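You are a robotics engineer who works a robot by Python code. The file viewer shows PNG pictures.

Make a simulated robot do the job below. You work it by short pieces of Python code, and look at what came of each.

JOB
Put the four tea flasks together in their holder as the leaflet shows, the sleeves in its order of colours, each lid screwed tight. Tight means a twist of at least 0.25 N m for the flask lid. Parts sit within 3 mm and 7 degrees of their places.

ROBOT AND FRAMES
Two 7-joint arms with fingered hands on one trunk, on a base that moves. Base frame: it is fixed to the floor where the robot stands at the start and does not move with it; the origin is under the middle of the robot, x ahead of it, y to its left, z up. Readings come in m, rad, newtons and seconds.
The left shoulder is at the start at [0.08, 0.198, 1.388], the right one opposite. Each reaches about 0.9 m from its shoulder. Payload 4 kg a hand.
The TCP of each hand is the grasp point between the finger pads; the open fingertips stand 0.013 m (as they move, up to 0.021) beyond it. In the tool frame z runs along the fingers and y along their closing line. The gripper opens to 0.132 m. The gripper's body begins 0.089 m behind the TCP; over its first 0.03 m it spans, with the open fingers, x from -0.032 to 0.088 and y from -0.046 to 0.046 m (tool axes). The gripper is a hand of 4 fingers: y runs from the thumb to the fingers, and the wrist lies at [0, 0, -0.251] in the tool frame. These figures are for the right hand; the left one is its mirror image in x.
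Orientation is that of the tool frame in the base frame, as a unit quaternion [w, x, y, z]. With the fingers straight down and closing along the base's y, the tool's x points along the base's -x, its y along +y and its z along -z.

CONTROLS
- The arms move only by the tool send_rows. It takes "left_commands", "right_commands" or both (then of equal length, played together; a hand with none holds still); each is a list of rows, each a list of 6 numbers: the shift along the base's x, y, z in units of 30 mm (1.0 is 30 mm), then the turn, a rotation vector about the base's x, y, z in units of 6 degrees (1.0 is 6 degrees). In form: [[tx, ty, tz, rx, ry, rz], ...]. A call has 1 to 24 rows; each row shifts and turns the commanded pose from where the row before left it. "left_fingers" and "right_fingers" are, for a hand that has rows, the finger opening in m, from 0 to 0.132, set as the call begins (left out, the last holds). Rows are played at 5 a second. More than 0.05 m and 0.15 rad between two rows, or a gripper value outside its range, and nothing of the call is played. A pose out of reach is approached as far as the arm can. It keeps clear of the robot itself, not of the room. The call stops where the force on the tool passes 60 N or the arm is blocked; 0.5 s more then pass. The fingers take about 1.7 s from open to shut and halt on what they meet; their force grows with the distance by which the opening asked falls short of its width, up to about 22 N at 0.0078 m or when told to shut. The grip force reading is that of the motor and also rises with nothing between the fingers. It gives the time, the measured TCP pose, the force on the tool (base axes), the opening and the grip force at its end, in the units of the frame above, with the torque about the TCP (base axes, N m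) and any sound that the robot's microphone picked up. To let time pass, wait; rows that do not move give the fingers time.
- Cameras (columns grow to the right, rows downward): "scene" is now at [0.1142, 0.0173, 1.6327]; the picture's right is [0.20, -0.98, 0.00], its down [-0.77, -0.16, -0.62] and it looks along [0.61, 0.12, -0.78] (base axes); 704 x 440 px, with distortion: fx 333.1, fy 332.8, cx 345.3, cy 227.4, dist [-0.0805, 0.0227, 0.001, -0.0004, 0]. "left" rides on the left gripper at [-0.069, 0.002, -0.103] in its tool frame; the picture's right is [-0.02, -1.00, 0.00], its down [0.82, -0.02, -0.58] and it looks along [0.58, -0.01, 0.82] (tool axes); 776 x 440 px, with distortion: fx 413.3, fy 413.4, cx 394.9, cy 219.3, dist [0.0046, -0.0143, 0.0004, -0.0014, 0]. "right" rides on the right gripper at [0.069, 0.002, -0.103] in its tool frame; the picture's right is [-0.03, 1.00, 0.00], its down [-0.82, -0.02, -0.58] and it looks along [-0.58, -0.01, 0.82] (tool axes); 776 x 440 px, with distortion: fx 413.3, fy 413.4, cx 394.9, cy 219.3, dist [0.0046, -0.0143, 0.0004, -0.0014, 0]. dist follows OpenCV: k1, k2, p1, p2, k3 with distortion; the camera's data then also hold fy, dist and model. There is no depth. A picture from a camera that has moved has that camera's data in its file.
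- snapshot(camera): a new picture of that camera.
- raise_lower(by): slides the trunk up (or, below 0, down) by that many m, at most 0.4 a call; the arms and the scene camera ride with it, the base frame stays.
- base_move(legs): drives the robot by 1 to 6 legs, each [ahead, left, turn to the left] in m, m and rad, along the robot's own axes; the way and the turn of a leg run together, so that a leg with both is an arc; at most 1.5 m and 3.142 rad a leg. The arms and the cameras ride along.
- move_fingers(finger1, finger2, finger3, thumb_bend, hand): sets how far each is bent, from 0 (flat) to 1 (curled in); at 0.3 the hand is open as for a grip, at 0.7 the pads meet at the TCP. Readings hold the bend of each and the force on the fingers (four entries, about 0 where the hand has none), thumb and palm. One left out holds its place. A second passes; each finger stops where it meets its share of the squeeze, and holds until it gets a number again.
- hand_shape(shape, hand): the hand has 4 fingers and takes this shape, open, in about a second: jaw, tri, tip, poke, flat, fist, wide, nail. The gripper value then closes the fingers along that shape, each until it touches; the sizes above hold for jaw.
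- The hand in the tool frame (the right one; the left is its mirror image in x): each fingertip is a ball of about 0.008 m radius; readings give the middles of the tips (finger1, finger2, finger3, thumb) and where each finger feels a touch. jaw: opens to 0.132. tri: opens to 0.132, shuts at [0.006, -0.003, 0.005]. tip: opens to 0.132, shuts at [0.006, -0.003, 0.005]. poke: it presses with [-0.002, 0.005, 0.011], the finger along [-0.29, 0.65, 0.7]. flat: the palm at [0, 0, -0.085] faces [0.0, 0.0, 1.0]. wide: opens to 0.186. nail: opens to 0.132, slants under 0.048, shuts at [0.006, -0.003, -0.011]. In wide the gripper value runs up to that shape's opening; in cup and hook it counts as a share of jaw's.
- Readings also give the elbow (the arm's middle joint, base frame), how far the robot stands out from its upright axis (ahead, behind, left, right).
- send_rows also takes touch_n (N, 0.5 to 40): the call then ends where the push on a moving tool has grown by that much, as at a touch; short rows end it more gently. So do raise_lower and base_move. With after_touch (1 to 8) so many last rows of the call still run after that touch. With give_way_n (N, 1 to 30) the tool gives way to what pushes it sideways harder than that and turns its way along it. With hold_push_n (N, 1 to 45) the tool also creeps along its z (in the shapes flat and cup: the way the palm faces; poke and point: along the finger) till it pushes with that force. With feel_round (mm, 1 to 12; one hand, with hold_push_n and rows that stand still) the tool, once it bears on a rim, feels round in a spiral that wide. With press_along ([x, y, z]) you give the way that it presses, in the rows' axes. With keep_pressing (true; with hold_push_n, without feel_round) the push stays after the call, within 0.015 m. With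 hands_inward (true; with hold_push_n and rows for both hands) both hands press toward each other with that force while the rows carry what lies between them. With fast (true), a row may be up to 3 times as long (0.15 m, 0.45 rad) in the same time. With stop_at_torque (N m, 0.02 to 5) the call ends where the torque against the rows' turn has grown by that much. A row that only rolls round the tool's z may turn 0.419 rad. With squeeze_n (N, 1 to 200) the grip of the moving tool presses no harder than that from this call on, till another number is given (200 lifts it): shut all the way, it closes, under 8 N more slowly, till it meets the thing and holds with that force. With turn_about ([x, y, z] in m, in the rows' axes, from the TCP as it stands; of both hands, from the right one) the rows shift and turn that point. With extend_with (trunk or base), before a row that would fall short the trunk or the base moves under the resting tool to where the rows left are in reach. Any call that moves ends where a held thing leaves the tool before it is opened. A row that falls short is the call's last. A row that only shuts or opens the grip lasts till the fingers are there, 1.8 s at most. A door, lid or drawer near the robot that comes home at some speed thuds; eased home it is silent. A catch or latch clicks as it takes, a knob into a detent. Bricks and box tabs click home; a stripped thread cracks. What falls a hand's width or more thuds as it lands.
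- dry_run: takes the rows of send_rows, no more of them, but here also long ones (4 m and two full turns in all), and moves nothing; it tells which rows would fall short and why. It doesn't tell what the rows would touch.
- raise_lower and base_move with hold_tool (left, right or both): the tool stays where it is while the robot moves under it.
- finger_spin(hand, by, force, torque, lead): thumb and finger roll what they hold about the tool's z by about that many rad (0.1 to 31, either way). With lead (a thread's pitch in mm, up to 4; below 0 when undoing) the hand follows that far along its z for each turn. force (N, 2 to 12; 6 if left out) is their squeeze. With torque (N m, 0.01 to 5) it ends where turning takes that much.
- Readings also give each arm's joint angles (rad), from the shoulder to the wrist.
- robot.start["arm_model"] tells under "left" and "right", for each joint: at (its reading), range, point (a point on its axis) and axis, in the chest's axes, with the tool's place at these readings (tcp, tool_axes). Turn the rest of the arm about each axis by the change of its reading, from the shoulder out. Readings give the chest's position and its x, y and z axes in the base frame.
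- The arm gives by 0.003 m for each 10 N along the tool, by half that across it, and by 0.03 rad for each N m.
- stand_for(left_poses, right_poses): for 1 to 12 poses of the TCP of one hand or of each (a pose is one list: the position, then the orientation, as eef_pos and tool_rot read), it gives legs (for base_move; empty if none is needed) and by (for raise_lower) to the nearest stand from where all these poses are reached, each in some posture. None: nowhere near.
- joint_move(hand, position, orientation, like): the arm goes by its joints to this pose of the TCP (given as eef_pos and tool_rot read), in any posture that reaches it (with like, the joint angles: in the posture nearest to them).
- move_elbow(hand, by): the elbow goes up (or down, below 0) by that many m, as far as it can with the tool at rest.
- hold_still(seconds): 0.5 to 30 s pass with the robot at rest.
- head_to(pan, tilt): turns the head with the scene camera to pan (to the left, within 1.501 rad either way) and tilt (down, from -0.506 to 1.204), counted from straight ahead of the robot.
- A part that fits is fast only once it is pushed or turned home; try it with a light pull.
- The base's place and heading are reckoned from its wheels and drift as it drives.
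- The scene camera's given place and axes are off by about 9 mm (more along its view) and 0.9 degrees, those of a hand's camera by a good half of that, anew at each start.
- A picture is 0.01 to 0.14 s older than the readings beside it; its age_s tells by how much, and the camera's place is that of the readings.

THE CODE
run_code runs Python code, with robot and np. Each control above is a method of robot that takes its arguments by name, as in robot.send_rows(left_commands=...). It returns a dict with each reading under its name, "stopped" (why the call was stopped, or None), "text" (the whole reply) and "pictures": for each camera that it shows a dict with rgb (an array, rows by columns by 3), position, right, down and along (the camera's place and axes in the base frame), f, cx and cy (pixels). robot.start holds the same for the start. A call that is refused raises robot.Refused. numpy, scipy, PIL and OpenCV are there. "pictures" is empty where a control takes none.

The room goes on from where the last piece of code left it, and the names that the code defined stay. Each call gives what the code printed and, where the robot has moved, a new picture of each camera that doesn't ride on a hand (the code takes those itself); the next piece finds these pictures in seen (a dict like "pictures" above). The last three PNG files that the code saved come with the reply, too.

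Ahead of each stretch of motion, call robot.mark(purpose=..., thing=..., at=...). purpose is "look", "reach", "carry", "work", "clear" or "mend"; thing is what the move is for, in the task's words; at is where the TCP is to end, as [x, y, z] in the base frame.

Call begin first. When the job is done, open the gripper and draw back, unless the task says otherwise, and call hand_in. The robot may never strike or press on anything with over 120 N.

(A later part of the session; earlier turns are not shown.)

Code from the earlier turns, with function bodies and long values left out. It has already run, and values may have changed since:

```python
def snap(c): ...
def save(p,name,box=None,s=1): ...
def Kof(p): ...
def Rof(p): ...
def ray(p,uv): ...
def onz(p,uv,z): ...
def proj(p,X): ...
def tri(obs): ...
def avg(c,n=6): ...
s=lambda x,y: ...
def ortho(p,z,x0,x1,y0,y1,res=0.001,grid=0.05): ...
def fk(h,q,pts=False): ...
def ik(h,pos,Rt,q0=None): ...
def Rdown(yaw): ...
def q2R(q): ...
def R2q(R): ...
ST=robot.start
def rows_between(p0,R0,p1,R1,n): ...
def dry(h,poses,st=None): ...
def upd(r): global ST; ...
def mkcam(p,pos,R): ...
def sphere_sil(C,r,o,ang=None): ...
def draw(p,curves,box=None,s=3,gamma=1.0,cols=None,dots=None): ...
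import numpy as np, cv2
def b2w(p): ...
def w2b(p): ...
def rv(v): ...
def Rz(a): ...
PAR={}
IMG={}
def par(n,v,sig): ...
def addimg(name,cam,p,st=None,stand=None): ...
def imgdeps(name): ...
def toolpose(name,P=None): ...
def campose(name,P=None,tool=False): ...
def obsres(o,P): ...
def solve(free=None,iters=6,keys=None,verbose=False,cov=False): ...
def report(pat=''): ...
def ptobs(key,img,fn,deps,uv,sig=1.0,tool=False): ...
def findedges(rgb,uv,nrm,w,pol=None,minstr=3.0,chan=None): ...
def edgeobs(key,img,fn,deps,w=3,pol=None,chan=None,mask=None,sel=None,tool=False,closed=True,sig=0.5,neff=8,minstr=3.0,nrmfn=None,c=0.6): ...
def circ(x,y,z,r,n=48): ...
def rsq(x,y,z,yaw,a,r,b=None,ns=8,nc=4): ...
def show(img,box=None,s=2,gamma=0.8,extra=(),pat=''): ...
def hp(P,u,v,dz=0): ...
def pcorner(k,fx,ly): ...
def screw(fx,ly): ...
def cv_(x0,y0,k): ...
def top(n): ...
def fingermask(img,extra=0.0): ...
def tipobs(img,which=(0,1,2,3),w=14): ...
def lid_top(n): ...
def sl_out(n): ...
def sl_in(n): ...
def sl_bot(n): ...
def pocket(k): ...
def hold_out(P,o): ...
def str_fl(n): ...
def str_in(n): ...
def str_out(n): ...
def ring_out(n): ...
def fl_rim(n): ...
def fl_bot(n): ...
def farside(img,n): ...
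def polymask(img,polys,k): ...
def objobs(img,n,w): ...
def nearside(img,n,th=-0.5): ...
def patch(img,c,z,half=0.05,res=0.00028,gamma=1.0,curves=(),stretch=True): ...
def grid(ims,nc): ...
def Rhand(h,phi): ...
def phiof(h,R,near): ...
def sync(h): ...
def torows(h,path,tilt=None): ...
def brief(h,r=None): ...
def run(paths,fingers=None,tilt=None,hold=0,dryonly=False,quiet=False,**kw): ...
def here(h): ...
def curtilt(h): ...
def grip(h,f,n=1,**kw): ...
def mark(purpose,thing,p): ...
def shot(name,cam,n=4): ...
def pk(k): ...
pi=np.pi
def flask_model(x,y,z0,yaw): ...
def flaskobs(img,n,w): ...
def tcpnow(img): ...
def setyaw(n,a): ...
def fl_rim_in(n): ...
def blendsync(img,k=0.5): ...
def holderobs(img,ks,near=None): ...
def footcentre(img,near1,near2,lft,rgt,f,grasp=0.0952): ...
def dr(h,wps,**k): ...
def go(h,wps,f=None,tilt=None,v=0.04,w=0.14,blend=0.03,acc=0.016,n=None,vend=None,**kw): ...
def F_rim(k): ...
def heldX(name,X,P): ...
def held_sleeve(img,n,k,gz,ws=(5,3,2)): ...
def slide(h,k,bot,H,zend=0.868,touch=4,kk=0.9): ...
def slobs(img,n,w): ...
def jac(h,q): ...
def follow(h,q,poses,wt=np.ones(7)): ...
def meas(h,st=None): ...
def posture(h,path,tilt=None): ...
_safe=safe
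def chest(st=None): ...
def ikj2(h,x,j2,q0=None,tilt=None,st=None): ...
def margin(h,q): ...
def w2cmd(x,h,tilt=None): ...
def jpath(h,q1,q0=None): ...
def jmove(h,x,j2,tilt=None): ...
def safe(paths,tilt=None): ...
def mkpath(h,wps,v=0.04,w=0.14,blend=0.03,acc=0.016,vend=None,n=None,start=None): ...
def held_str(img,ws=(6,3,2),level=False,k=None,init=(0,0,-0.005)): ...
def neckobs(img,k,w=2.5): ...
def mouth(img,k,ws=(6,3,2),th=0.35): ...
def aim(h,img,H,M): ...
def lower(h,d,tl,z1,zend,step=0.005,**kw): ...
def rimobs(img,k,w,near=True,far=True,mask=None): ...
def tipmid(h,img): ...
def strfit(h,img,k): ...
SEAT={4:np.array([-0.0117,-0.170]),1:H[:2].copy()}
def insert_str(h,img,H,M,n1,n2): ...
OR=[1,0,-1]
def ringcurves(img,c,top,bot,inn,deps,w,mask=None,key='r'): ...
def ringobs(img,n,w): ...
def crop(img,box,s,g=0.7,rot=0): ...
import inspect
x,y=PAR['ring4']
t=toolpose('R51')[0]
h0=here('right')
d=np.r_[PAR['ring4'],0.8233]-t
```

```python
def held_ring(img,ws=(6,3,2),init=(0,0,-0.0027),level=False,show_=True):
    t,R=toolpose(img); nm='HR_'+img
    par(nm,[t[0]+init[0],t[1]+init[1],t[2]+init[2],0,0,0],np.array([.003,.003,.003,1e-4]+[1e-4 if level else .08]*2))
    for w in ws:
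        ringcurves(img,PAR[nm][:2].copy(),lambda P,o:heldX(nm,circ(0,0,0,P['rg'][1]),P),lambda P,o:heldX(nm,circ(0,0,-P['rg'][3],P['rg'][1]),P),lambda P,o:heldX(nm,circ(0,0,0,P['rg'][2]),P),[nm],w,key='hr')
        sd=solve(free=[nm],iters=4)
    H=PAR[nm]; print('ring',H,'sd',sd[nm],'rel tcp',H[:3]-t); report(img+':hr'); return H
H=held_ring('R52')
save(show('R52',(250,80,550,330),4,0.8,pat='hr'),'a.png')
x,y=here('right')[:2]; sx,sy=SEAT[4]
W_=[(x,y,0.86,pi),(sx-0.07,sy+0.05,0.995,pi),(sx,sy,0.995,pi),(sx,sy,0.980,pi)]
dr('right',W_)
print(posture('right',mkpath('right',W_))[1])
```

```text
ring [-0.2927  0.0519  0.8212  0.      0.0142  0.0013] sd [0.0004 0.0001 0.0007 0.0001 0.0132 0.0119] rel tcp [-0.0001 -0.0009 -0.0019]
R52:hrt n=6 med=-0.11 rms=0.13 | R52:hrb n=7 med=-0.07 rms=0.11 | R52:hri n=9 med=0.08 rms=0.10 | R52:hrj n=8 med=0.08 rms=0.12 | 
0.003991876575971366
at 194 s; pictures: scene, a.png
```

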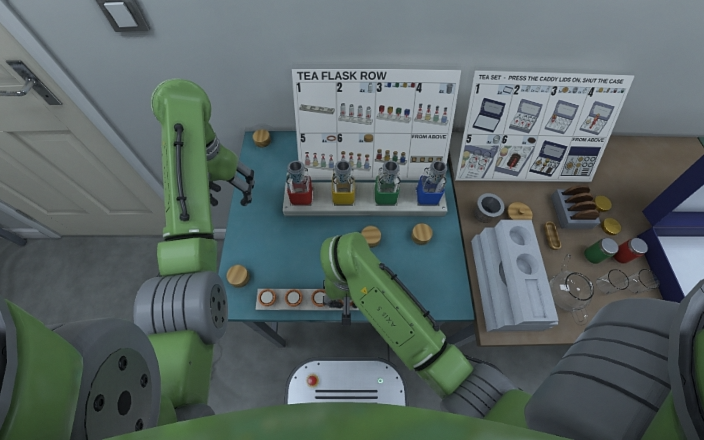

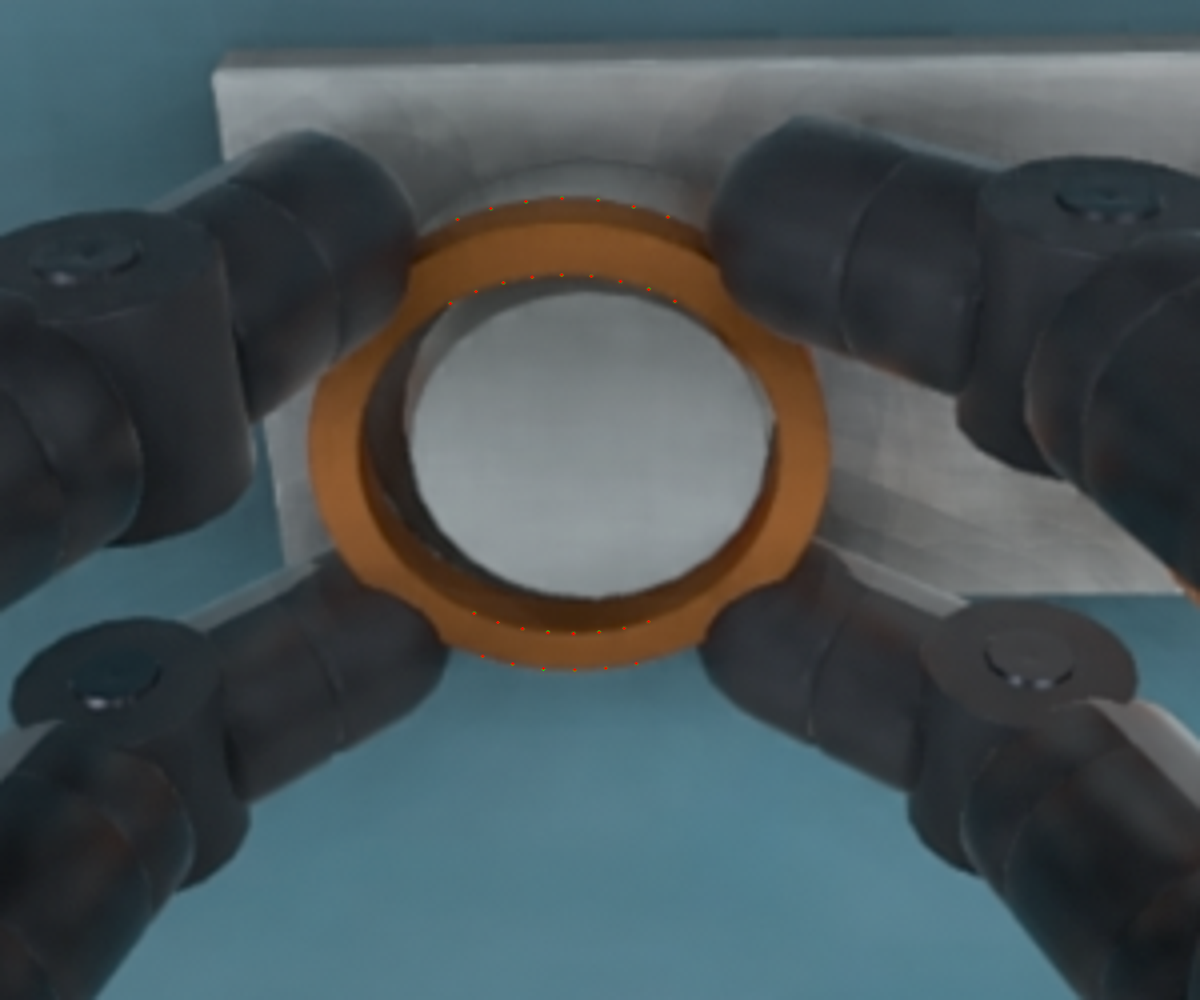

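```python
mark('carry','ring for flask 4',(sx,sy,0.980))
r=go('right',W_,blend=[0.022,0.04,0.012])
shot('R53','right'); print(toolpose('R53')[0], ST['right_fingertips'])
save(show('R53',(250,80,550,330),4,0.8),'a.png')
```

```text
right t=196.4 stop=stopped in row 9 (right hand): the held thing left the tool; the commanded pose is now the measured one pos [-0.1763 -0.0426  0.9361] phi 3.146 err mm [-164.6  127.4  -43.9] rot [0.002 0.    0.004] F [-0.6 -0.3 -0.1] T [-0.03 -0.02  0.02] gap 0.0236 grip 0.0 ff [0.0, 0.0, 0.0, 0.1, 0.0, 0.0] q [-0.281, -0.433, 1.101, 1.283, 2.124, 2.546, 0.826] chestz 1.3692
   >> right joints allow a turn about the tool's z of: [2.443, -4.014]
   >> heard: thud
   >> stopped in row 9 (right hand): the held thing left the tool; the commanded pose is now the measured one
[-0.176  -0.0428  0.9359] [[0.0184, 0.0195, 0.0054], [-0.0187, 0.0201, 0.0053], [-0.0181, -0.0199, 0.0043], [0.0176, -0.0208, 0.0051]]
at 196 s; pictures: scene, a.png
```

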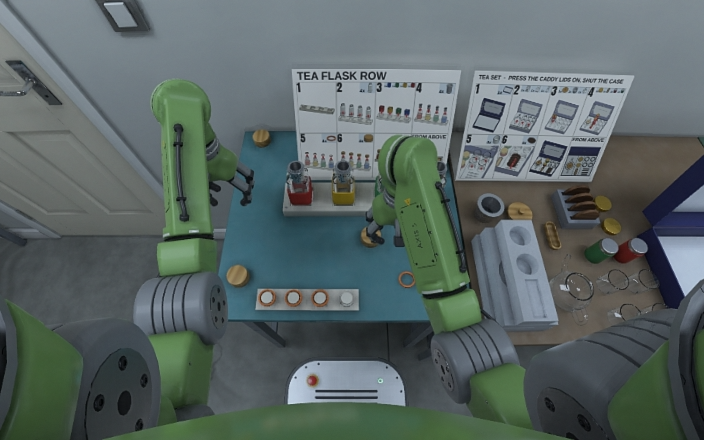

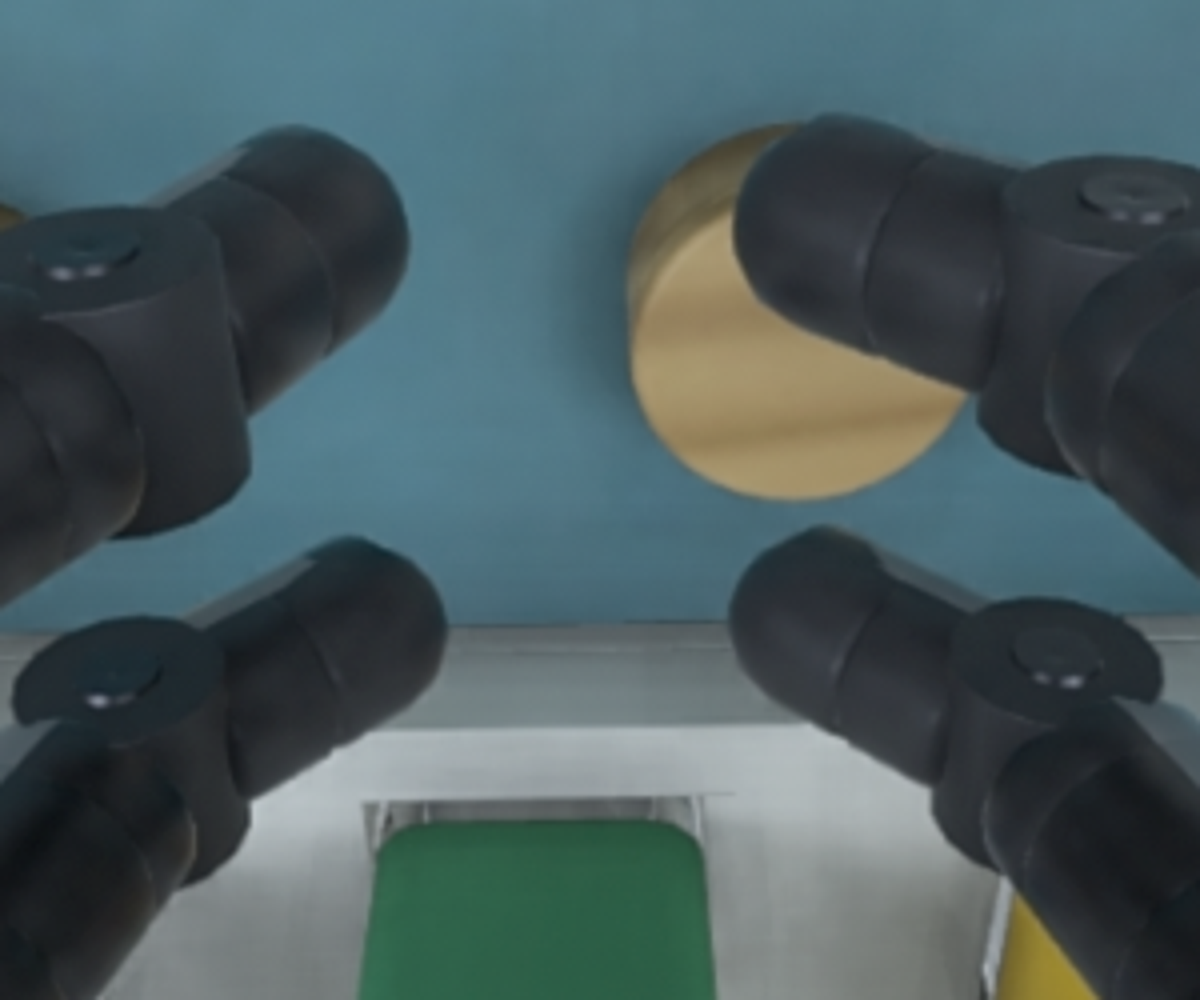

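```python
sync('right')
shot('S54','scene')
save(crop(IMG['S54']['rgb'],(350,230,470,330),8) if False else show('S54',(330,200,490,330),8,0.8),'a.png')
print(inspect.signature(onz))
for z in (0.8057,): print(onz('S54',(407,279.3),z) if True else '')
print(PAR['lid3'],PAR['lid4'])
```

```text
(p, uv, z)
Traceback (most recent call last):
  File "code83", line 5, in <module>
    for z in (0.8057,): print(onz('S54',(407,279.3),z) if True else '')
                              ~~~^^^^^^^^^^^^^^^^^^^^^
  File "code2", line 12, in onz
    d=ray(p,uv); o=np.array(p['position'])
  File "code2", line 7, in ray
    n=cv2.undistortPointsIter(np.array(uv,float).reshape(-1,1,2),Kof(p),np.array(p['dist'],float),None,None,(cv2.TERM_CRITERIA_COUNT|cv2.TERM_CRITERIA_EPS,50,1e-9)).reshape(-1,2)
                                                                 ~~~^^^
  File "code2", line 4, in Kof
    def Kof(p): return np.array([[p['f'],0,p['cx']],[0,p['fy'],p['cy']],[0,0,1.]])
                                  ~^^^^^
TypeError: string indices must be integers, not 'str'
at 196 s; pictures: a.png
```

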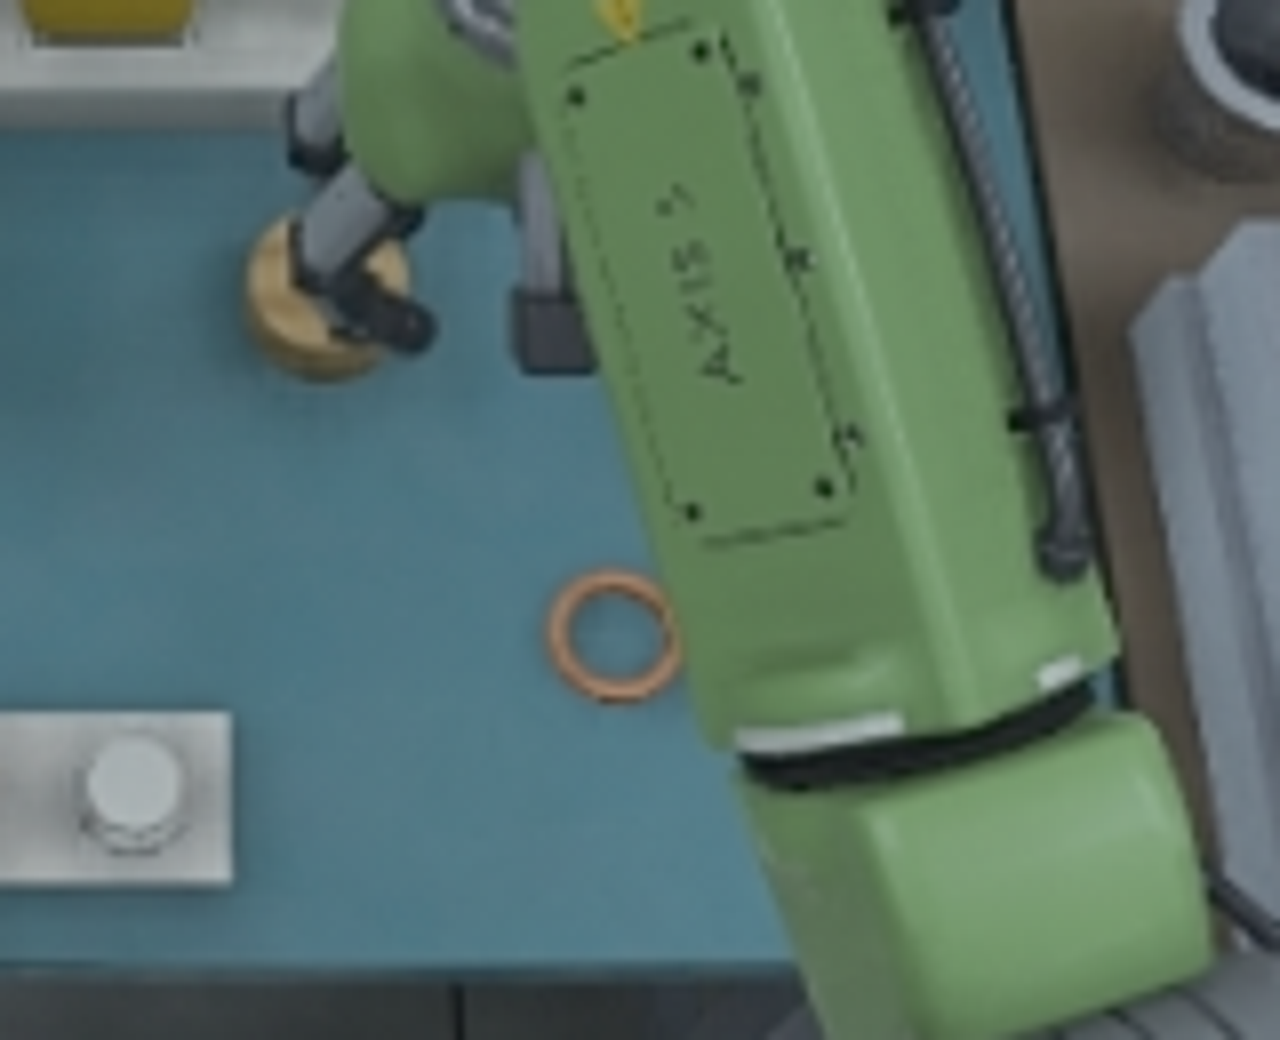

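```python
c=campose('S54')
uv=(330+615/8-0.5,200+635/8-0.5)
X=onz(c,uv,0.8045); print(X)
print(onz(c,(330+133/8-0.5,200+779/8-0.5),0.8215),PAR['ring4'])
X=np.ravel(X)
for ph in (pi,pi-0.5,pi+0.5):
    W2=[(X[0],X[1],0.87,ph),(X[0],X[1],0.80,ph)]
    dr('right',W2); Q,m=posture('right',mkpath('right',W2)); print(ph,m,np.round(Q[-1],2))
print(robot.start['text'][:3000])
```

```text
[-0.2415 -0.0978  0.8045]
[-0.2918  0.0533  0.8215] [-0.2921  0.0524]
3.141592653589793 -0.0015775141677841394 [-0.16 -0.54  0.7   1.48  2.47  2.01  1.06]
2.641592653589793 -0.0026281960502819255 [-0.16 -0.49  0.6   1.55  2.45  2.05  1.54]
3.641592653589793 -0.0034443086197450956 [-0.16 -0.59  0.8   1.41  2.49  1.98  0.58]
t: 0.0
left_eef_pos: [0.4314, 0.3074, 1.0116]
left_tool_rot: [0.0, 0.0, 1.0, 0.001]
left_contact_force: [-0.6, 0.9, -0.4]
left_wrist_torque: [-0.03, 0.01, -0.05]
left_finger_gap: 0.1319
left_grip_force: 0.0
left_shape: jaw
left_bend: [0.3, 0.3, 0.3, 0.3]
left_finger forces: [0.0, 0.0, 0.1, 0.0, 0.0, 0.0]
left_fingertips: [[-0.0181, 0.0737, 0.0051], [0.0184, 0.0736, 0.0045], [0.0184, -0.0741, 0.005], [-0.0179, -0.0736, 0.0048]]
left_joint angles: [0.302, -0.531, 1.48, 1.033, 1.079, -2.62, 2.347]
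left_elbow: [0.1477, 0.2193, 1.1744]
right_eef_pos: [0.3727, -0.107, 1.0475]
right_tool_rot: [-0.001, -0.001, 1.0, 0.0]
right_contact_force: [0.4, -0.2, -1.3]
right_wrist_torque: [-0.03, -0.02, 0.01]
right_finger_gap: 0.1319
right_grip_force: 0.0
right_shape: jaw
right_bend: [0.3, 0.3, 0.3, 0.3]
right_finger forces: [0.0, 0.1, 0.1, 0.1, 0.1, 0.1]
right_fingertips: [[0.0177, 0.0734, 0.0045], [-0.0183, 0.0743, 0.0046], [-0.0176, -0.0738, 0.0052], [0.0179, -0.0743, 0.0046]]
right_joint angles: [-0.297, -0.857, 1.66, 1.258, 1.847, 2.861, 0.574]
right_elbow: [0.0959, -0.1932, 1.1879]
trunk travel left (down, up): [-0.797, 0.043]
robot x, y, heading: [-0.0014, 0.0005, -0.001]
stands out: [0.526, 0.275, 0.391, 0.303]
chest position: [0.0021, 0.0007, 1.3869]
chest axes: [[1.0, 0.0, -0.0013], [0.0, 1.0, -0.0004], [0.0013, 0.0004, 1.0]]
head pan, tilt: [0.201, 0.895]
at 196 s; pictures: scene
```

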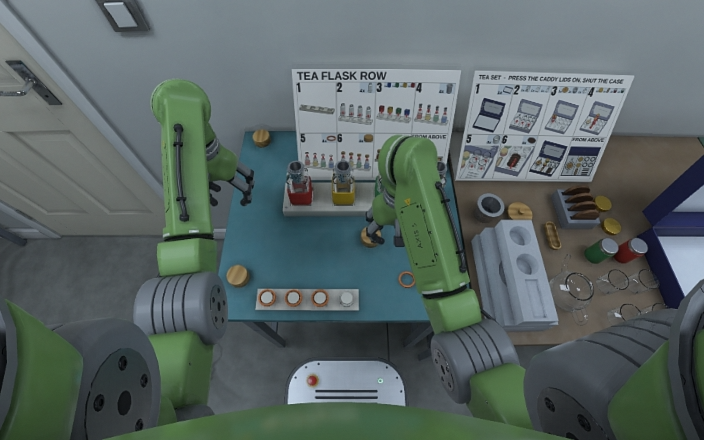

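```python
print(margin('right',np.array(robot.start['right_joint angles'])), margin('right',np.array(ST['right_joint angles'])))
for k,v in IMG.items():
    if v['cam']!='scene' and 'st' in v:
        q=v['st'].get(v['cam']+'_joint angles')
        if q is not None:
            m=margin(v['cam'],np.array(q))
            if m<0.015: print(k,q[:3],round(m,4),v['st'][v['cam']+'_contact_force'])
Q,m=posture('right',mkpath('right',[(X[0],X[1],0.87,pi),(X[0],X[1],0.80,pi)]))
for q in Q: print(np.round(q,2),round(margin('right',q),4))
```

```text
-0.004557815852712227 0.010781617864004202
R0 [-0.297, -0.857, 1.66] -0.0046 [0.4, -0.2, -1.3]
R1 [-0.297, -0.855, 1.66] -0.0047 [-0.8, -0.4, -0.1]
L1 [0.302, -0.529, 1.48] -0.0025 [-0.1, -0.3, -0.6]
R2 [-0.298, -0.859, 1.662] -0.0045 [-0.9, -0.4, 0.0]
L2 [0.302, -0.531, 1.482] -0.0028 [-0.3, -0.8, 0.0]
R3 [-0.759, -0.668, 1.326] 0.003 [-0.4, 0.0, 0.2]
L10 [0.239, -0.7, 1.408] -0.0255 [0.5, -0.1, -0.2]
R10 [0.028, -0.764, 1.44] -0.0022 [0.0, 0.7, 0.1]
L14 [-0.082, -0.827, 0.846] 0.0071 [0.5, 0.3, -0.6]
L15 [-0.105, -0.674, 0.511] 0.0103 [0.4, 0.1, -0.1]
L17 [0.154, -0.489, 1.051] 0.0004 [-0.3, -0.6, -0.6]
L18 [0.159, -0.424, 0.901] 0.0102 [0.7, 0.2, 0.1]
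L24 [0.162, -0.712, 0.929] -0.0176 [-0.2, -0.4, -0.4]
R25 [-0.431, -0.454, 0.941] 0.0116 [-0.2, -1.0, -0.5]
R28 [0.192, -0.663, 1.073] -0.0187 [-0.1, -0.2, 0.3]
R31 [0.195, -0.557, 0.848] -0.0086 [-0.5, 0.3, 0.4]
R32 [0.195, -0.557, 0.848] -0.0086 [-1.2, 0.0, 0.0]
R36 [-0.04, -0.447, 1.389] 0.006 [0.1, -0.4, -0.7]
R50 [-0.712, -0.541, 0.819] 0.013 [0.0, -0.9, 0.5]
R53 [-0.281, -0.433, 1.101] 0.0108 [-0.6, -0.2, -0.1]
[-0.27 -0.46  1.08  1.32  2.14  2.52  0.84] 0.0067
[-0.25 -0.51  1.04  1.39  2.18  2.47  0.85] -0.0016
[-0.21 -0.57  0.98  1.46  2.23  2.4   0.87] -0.0011
[-0.19 -0.61  0.94  1.51  2.28  2.34  0.89] 0.0023
[-0.17 -0.62  0.88  1.54  2.33  2.26  0.92] 0.0041
[-0.16 -0.6   0.82  1.53  2.38  2.18  0.97] 0.0047
[-0.16 -0.57  0.75  1.51  2.43  2.09  1.02] 0.0048
[-0.16 -0.55  0.71  1.49  2.46  2.04  1.05] 0.0048
[-0.16 -0.54  0.7   1.48  2.47  2.01  1.06] 0.0048
at 196 s; pictures: none, as the robot has not moved
```

```python
def safe(paths,tilt=None):
    _safe(paths,tilt)
    for h,p in paths.items():
        Q,m=posture(h,p,(tilt or {}).get(h)); m0=margin(h,np.array(ST[h+'_joint angles']))
        if m<min(-0.006,m0-0.002): raise RuntimeError('near trunk %s %.3f %s'%(h,m,Q[-1]))
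par('ringT',[X[0]-0.0003,X[1]-0.0009],np.array([.003,.003]))
x,y=PAR['ringT']
mark('mend','fallen ring for flask 4',(x+0.006,y+0.003,0.84))
r=upd(robot.hand_shape(shape='nail',hand='right')); print(ST['right_fingertips'],ST['right_finger_gap'])
r=go('right',[(x+0.006,y+0.003,0.87,pi),(x+0.006,y+0.003,0.84,pi)],f=0.048,blend=0.025,squeeze_n=200)
shot('R55','right'); print(toolpose('R55')[0], ST['right_fingertips'])
save(show('R55',None,2,0.8),'a.png')
```

```text
[[0.0177, 0.0693, 0.0059], [-0.0189, 0.0717, 0.006], [-0.0177, -0.0723, 0.0066], [0.0189, -0.0711, 0.0051]] 0.1216
right t=199.9 stop=None pos [-0.2361 -0.0964  0.8381] phi 3.150 err mm [-0.3 -0.7 -1.9] rot [0.004 0.004 0.008] F [ 0.7 -0.7 -0.2] T [ 0.04 -0.    0.03] gap 0.0476 grip 0.1 ff [0.0, 0.0, 0.1, 0.1, 0.1, 0.0] q [-0.164, -0.572, 0.798, 1.517, 2.386, 2.171, 0.969] chestz 1.3691
   >> right joints allow a turn about the tool's z of: [2.094, -4.189]
[-0.2359 -0.0961  0.8379] [[0.0182, 0.031, -0.011], [-0.018, 0.0309, -0.0106], [-0.0182, -0.0304, -0.011], [0.0182, -0.0326, -0.0098]]
at 200 s; pictures: scene, a.png
```

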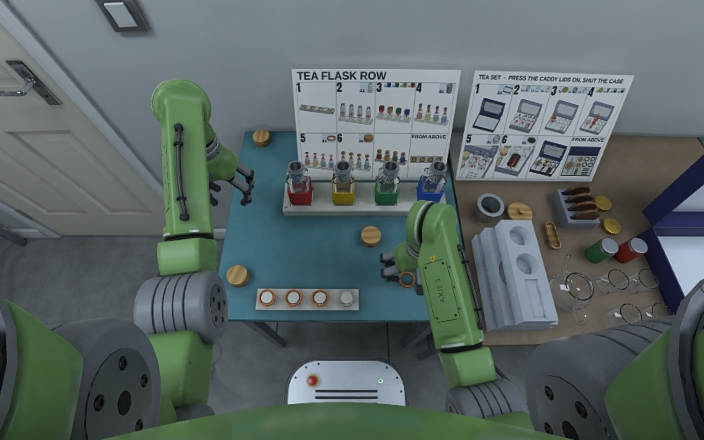

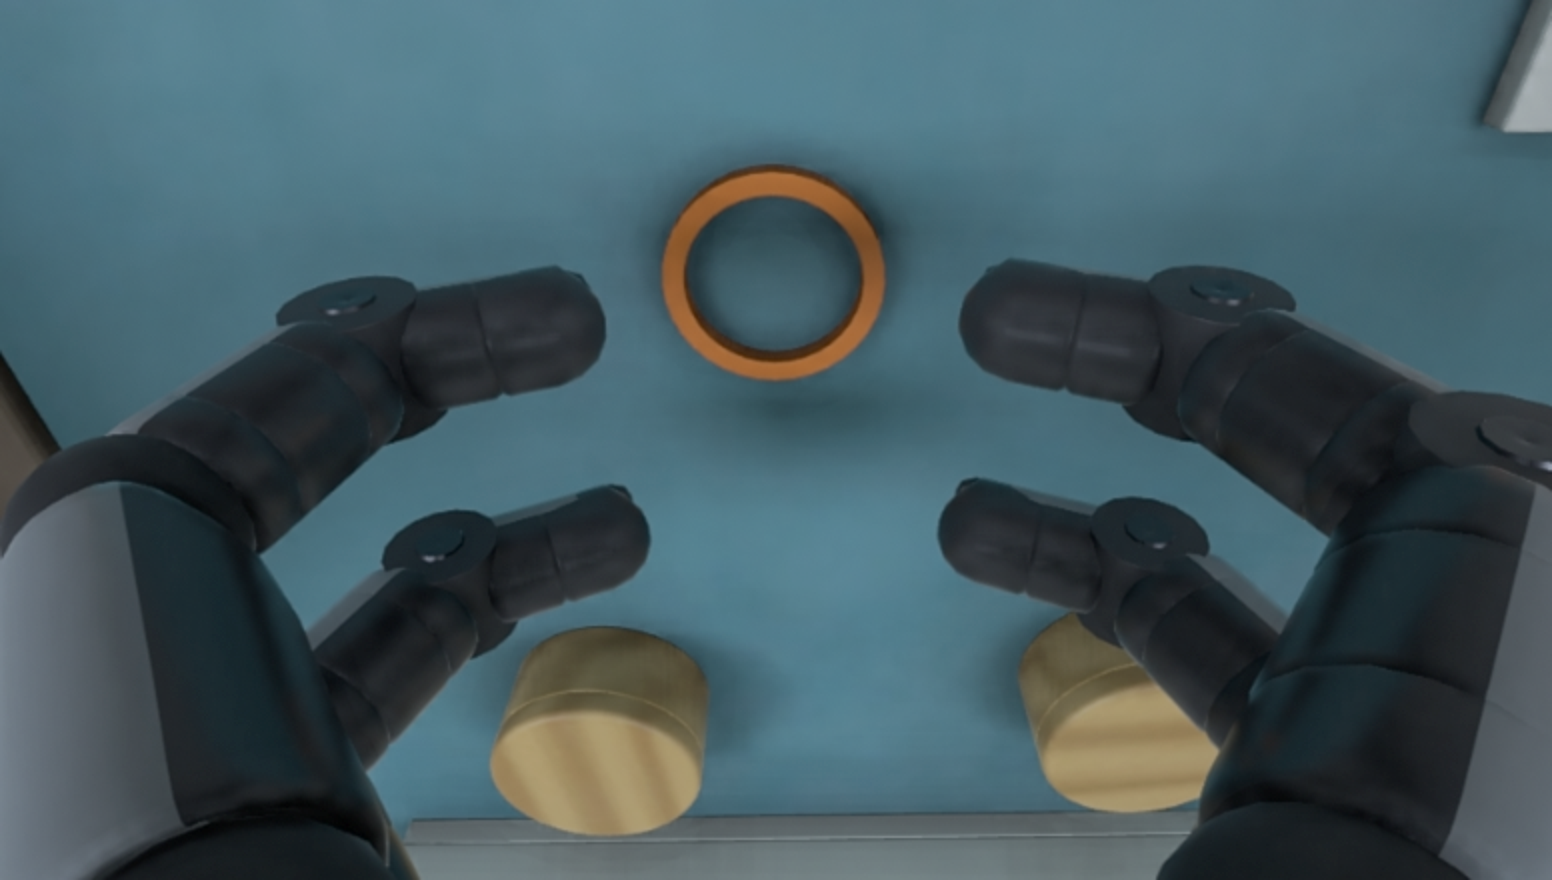

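```python
def flatobs(img,n,w):
    zt=lambda P: P['ztab'][0]+P['rg'][3] if 'ztab' in P else 0.801+P['rg'][3]
    ringcurves(img,PAR[n].copy(),lambda P,o:circ(*P[n],P['rT'][0],P['rg'][1]),lambda P,o:circ(*P[n],P['rT'][0]-P['rg'][3],P['rg'][1]),lambda P,o:circ(*P[n],P['rT'][0],P['rg'][2]),[n,'rT'],w,key=n,mask=False)
par('rT',[0.8057],np.array([0.0006]))
for w in (10,5,2): flatobs('R55','ringT',w); solve(free=['ringT','rT'])
report('R55'); print(PAR['ringT'],PAR['rT'],toolpose('R55')[0])
save(show('R55',(230,70,560,320),4,0.55,pat='ringT'),'a.png')
```

```text
R55:ringTt n=22 med=-0.10 rms=0.11 | R55:ringTb n=20 med=0.20 rms=0.53 | R55:ringTi n=20 med=-0.04 rms=0.09 | R55:ringTj n=20 med=0.16 rms=0.16 | 
[-0.2406 -0.099 ] [0.8053] [-0.2359 -0.0961  0.8379]
at 200 s; pictures: a.png
```

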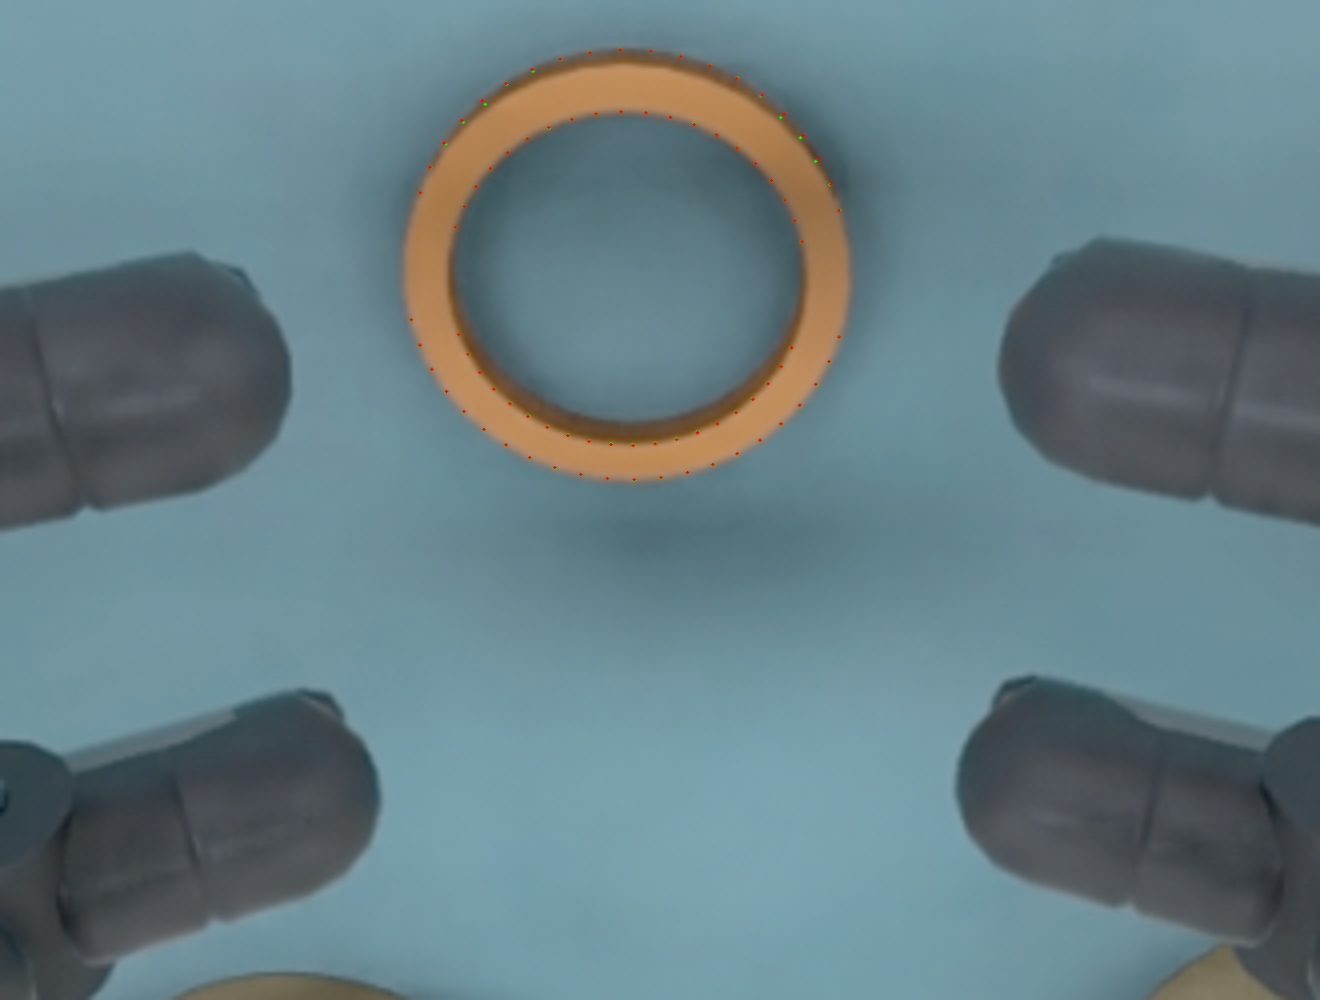

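```python
blendsync('R55',0.3)
x,y=PAR['ringT']
mark('mend','fallen ring for flask 4',(x,y,0.800))
r=go('right',[(x,y,0.825,pi),(x,y,0.8035,pi)],f=0.040,v=0.015,blend=0.008)
shot('R56','right'); print(toolpose('R56')[0], ST['right_fingertips'])
par('ringT2',PAR['ringT'].copy(),np.array([.003,.003]))
for w in (6,2): flatobs('R56','ringT2',w); solve(free=['ringT2'])
print(PAR['ringT2'])
save(show('R56',(230,70,560,320),4,0.55,pat='ringT2'),'a.png')
```

```text
tcp [-0.2359 -0.0961  0.8379] dev mm [-0.1 -0.4 -2.1]
right t=201.0 stop=None pos [-0.2406 -0.0975  0.8024] phi 3.140 err mm [ 0.   1.5 -1.1] rot [ 0.002  0.    -0.002] F [-0.1  0.1 -0.3] T [0.03 0.   0.01] gap 0.0379 grip 0.1 ff [0.0, 0.0, 0.0, 0.0, 0.0, 0.0] q [-0.159, -0.536, 0.695, 1.492, 2.47, 2.026, 1.054] chestz 1.3691
   >> right joints allow a turn about the tool's z of: [1.92, -4.189]
[-0.2405 -0.0977  0.8027] [[0.0179, 0.0285, -0.0111], [-0.0182, 0.0287, -0.0109], [-0.0182, -0.0276, -0.0104], [0.0176, -0.0282, -0.0113]]
[-0.241  -0.0981]
at 201 s; pictures: scene, a.png
```

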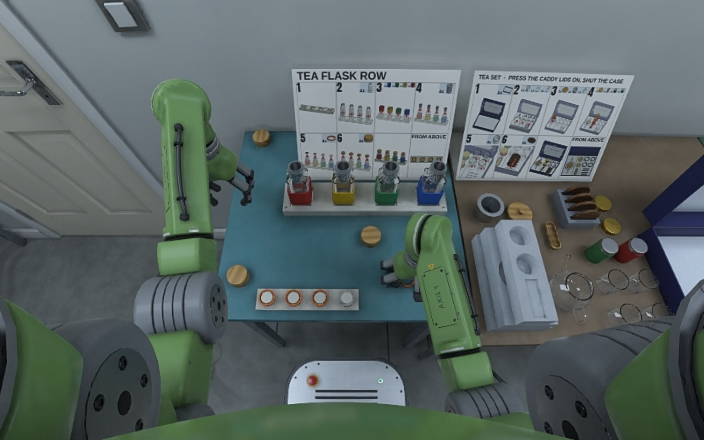

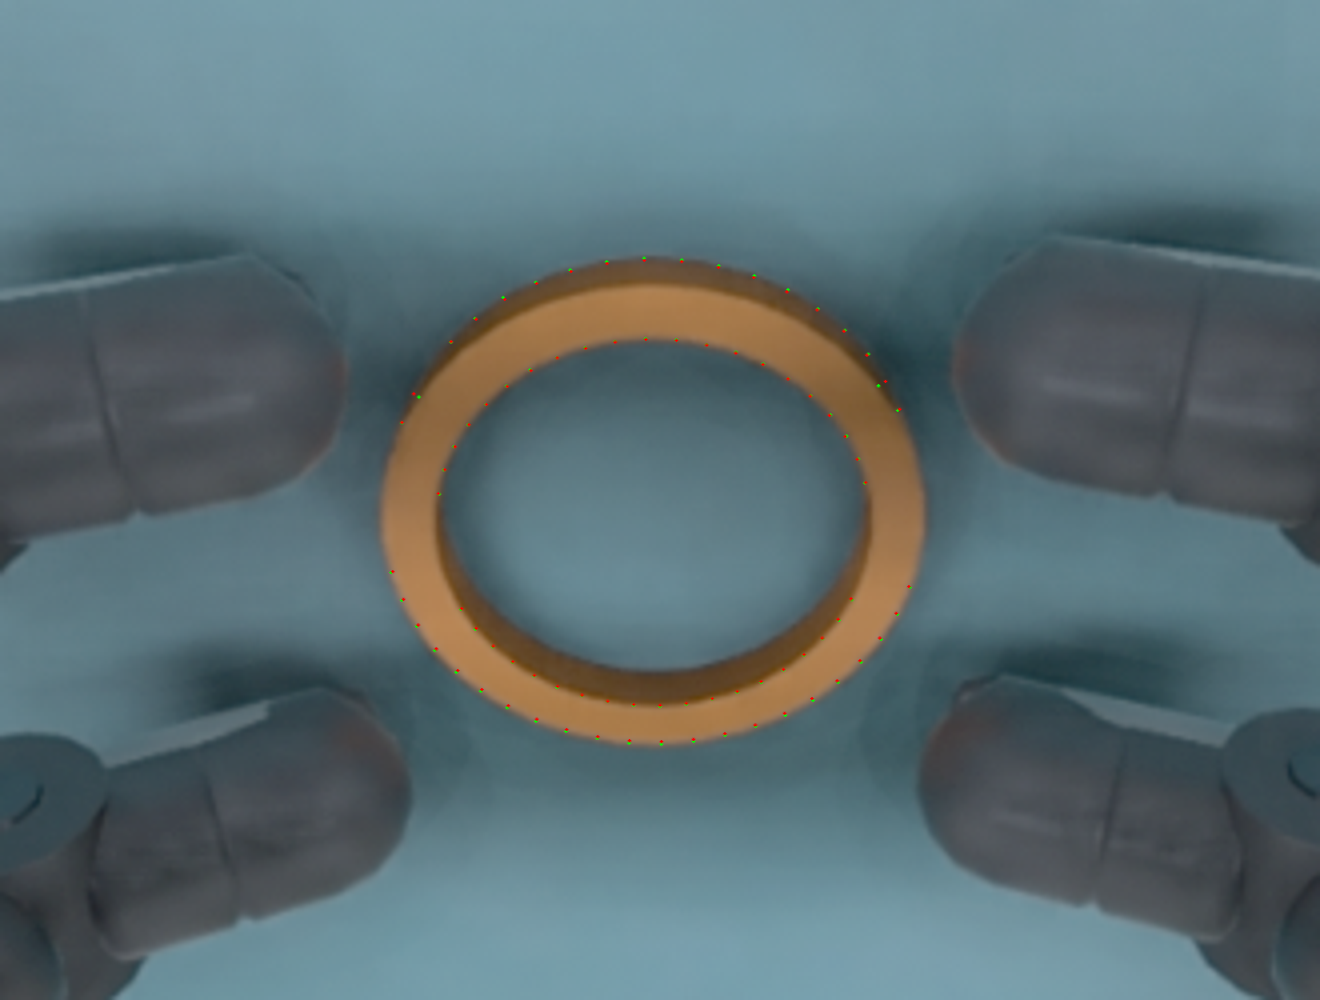

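```python
Z=[0,0,0,0,0,0]
r=upd(robot.send_rows(right_commands=[Z]*3,hold_push_n=3)); sync('right'); brief('right'); print(ST['right_fingertips'])
if ST['right_contact_force'][2]>1.5:
    r=upd(robot.send_rows(right_commands=[Z]*2,right_fingers=0.0,squeeze_n=5,hold_push_n=3)); sync('right'); brief('right'); print(ST['right_fingertips'])
shot('R57','right'); print(toolpose('R57')[0])
save(show('R57',(230,70,560,320),4,0.55),'a.png')
```

```text
right t=201.9 stop=None pos [-0.2413 -0.0984  0.7975] phi 3.140 err mm [0. 0. 0.] rot [0. 0. 0.] F [0.9 0.3 0. ] T [ 0.    0.   -0.01] gap 0.0379 grip 0.1 ff [0.0, 0.1, 0.0, 0.0, 0.0, 0.0] q [-0.159, -0.534, 0.686, 1.489, 2.477, 2.011, 1.063] chestz 1.3691
   >> left_mean force: [-0.17, -0.04, 0.26]
   >> right_mean force: [0.01, 0.0, 0.11]
   >> right joints allow a turn about the tool's z of: [1.92, -4.189]
[[0.0179, 0.0285, -0.0111], [-0.0182, 0.0287, -0.0109], [-0.0182, -0.0276, -0.0104], [0.0176, -0.0282, -0.0113]]
[-0.241  -0.098   0.7984]
at 202 s; pictures: scene, a.png
```

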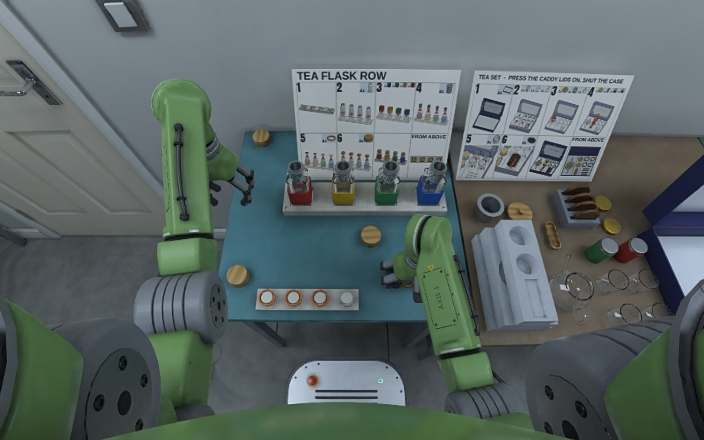

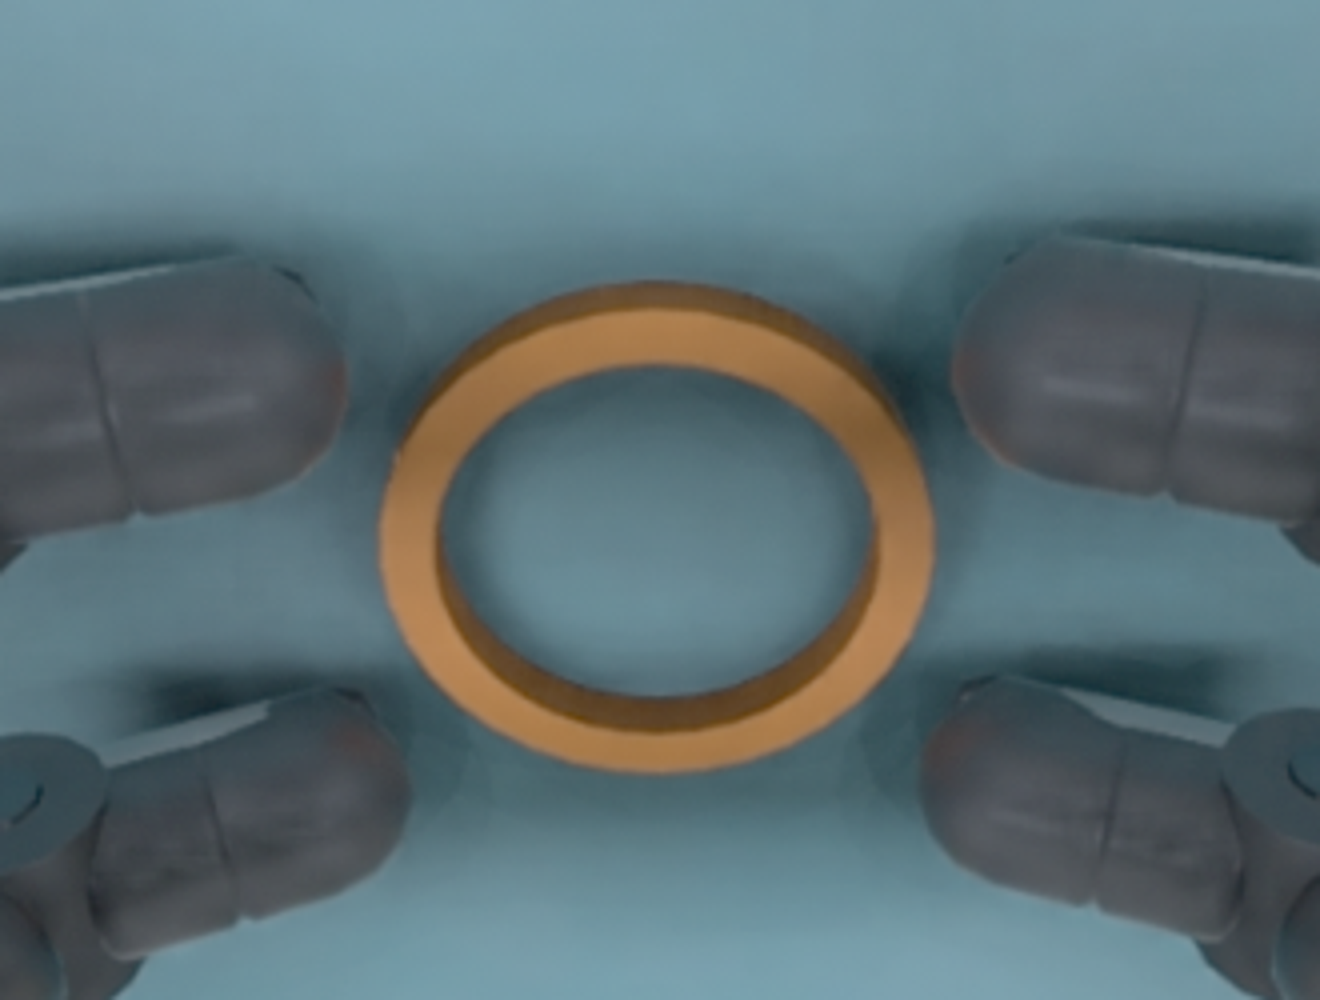

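```python
r=upd(robot.send_rows(right_commands=[Z]*4,hold_push_n=3)); sync('right'); brief('right'); print(ST['right_fingertips'])
if ST['right_contact_force'][2]>1.2 or ST['right_mean force'][2]>1:
    r=upd(robot.send_rows(right_commands=[Z]*2,right_fingers=0.0,squeeze_n=5,hold_push_n=3)); sync('right'); brief('right'); print(ST['right_fingertips'])
shot('R58','right'); print(toolpose('R58')[0])
save(show('R58',(230,70,560,320),4,0.55),'a.png')
```

```text
right t=202.9 stop=None pos [-0.2413 -0.097   0.7973] phi 3.140 err mm [0. 0. 0.] rot [0. 0. 0.] F [-0.3 -0.6  3.2] T [-0.03  0.01 -0.04] gap 0.0381 grip 0.0 ff [1.0, 0.0, 1.7, 0.0, 0.9, 0.0] q [-0.161, -0.531, 0.681, 1.487, 2.478, 2.005, 1.068] chestz 1.3704
   >> left_mean force: [-0.31, -0.13, 0.03]
   >> right_mean force: [-0.52, -0.27, 1.97]
   >> right_touch: [[0.0182, 0.0229, -0.0024], -, [-0.0179, -0.0242, -0.0028], [0.0201, -0.0243, -0.0038]]
   >> right joints allow a turn about the tool's z of: [1.92, -4.189]
[[0.0179, 0.0285, -0.0111], [-0.0182, 0.0287, -0.0109], [-0.0182, -0.0276, -0.0104], [0.0176, -0.0282, -0.0113]]
right t=203.8 stop=None pos [-0.2413 -0.097   0.7969] phi 3.140 err mm [0. 0. 0.] rot [0. 0. 0.] F [-0.3  0.1  3.4] T [-0.03  0.04  0.01] gap 0.0258 grip 0.4 ff [2.6, 1.2, 2.1, 0.0, 2.2, 0.0] q [-0.161, -0.531, 0.681, 1.485, 2.48, 2.005, 1.066] chestz 1.3703
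   >> left_mean force: [-0.04, -0.26, -0.06]
   >> right_mean force: [-0.18, -0.41, 2.36]
   >> right_touch: [[0.0146, 0.0154, -0.0043], [-0.0149, 0.0141, -0.0044], [-0.0148, -0.0153, -0.0051], [0.0159, -0.0178, -0.0042]]
   >> right joints allow a turn about the tool's z of: [1.92, -4.189]
[[0.0183, 0.0198, -0.0111], [-0.0174, 0.0188, -0.0112], [-0.0177, -0.0205, -0.011], [0.0185, -0.021, -0.0111]]
[-0.2409 -0.0969  0.7977]
at 204 s; pictures: scene, a.png
```

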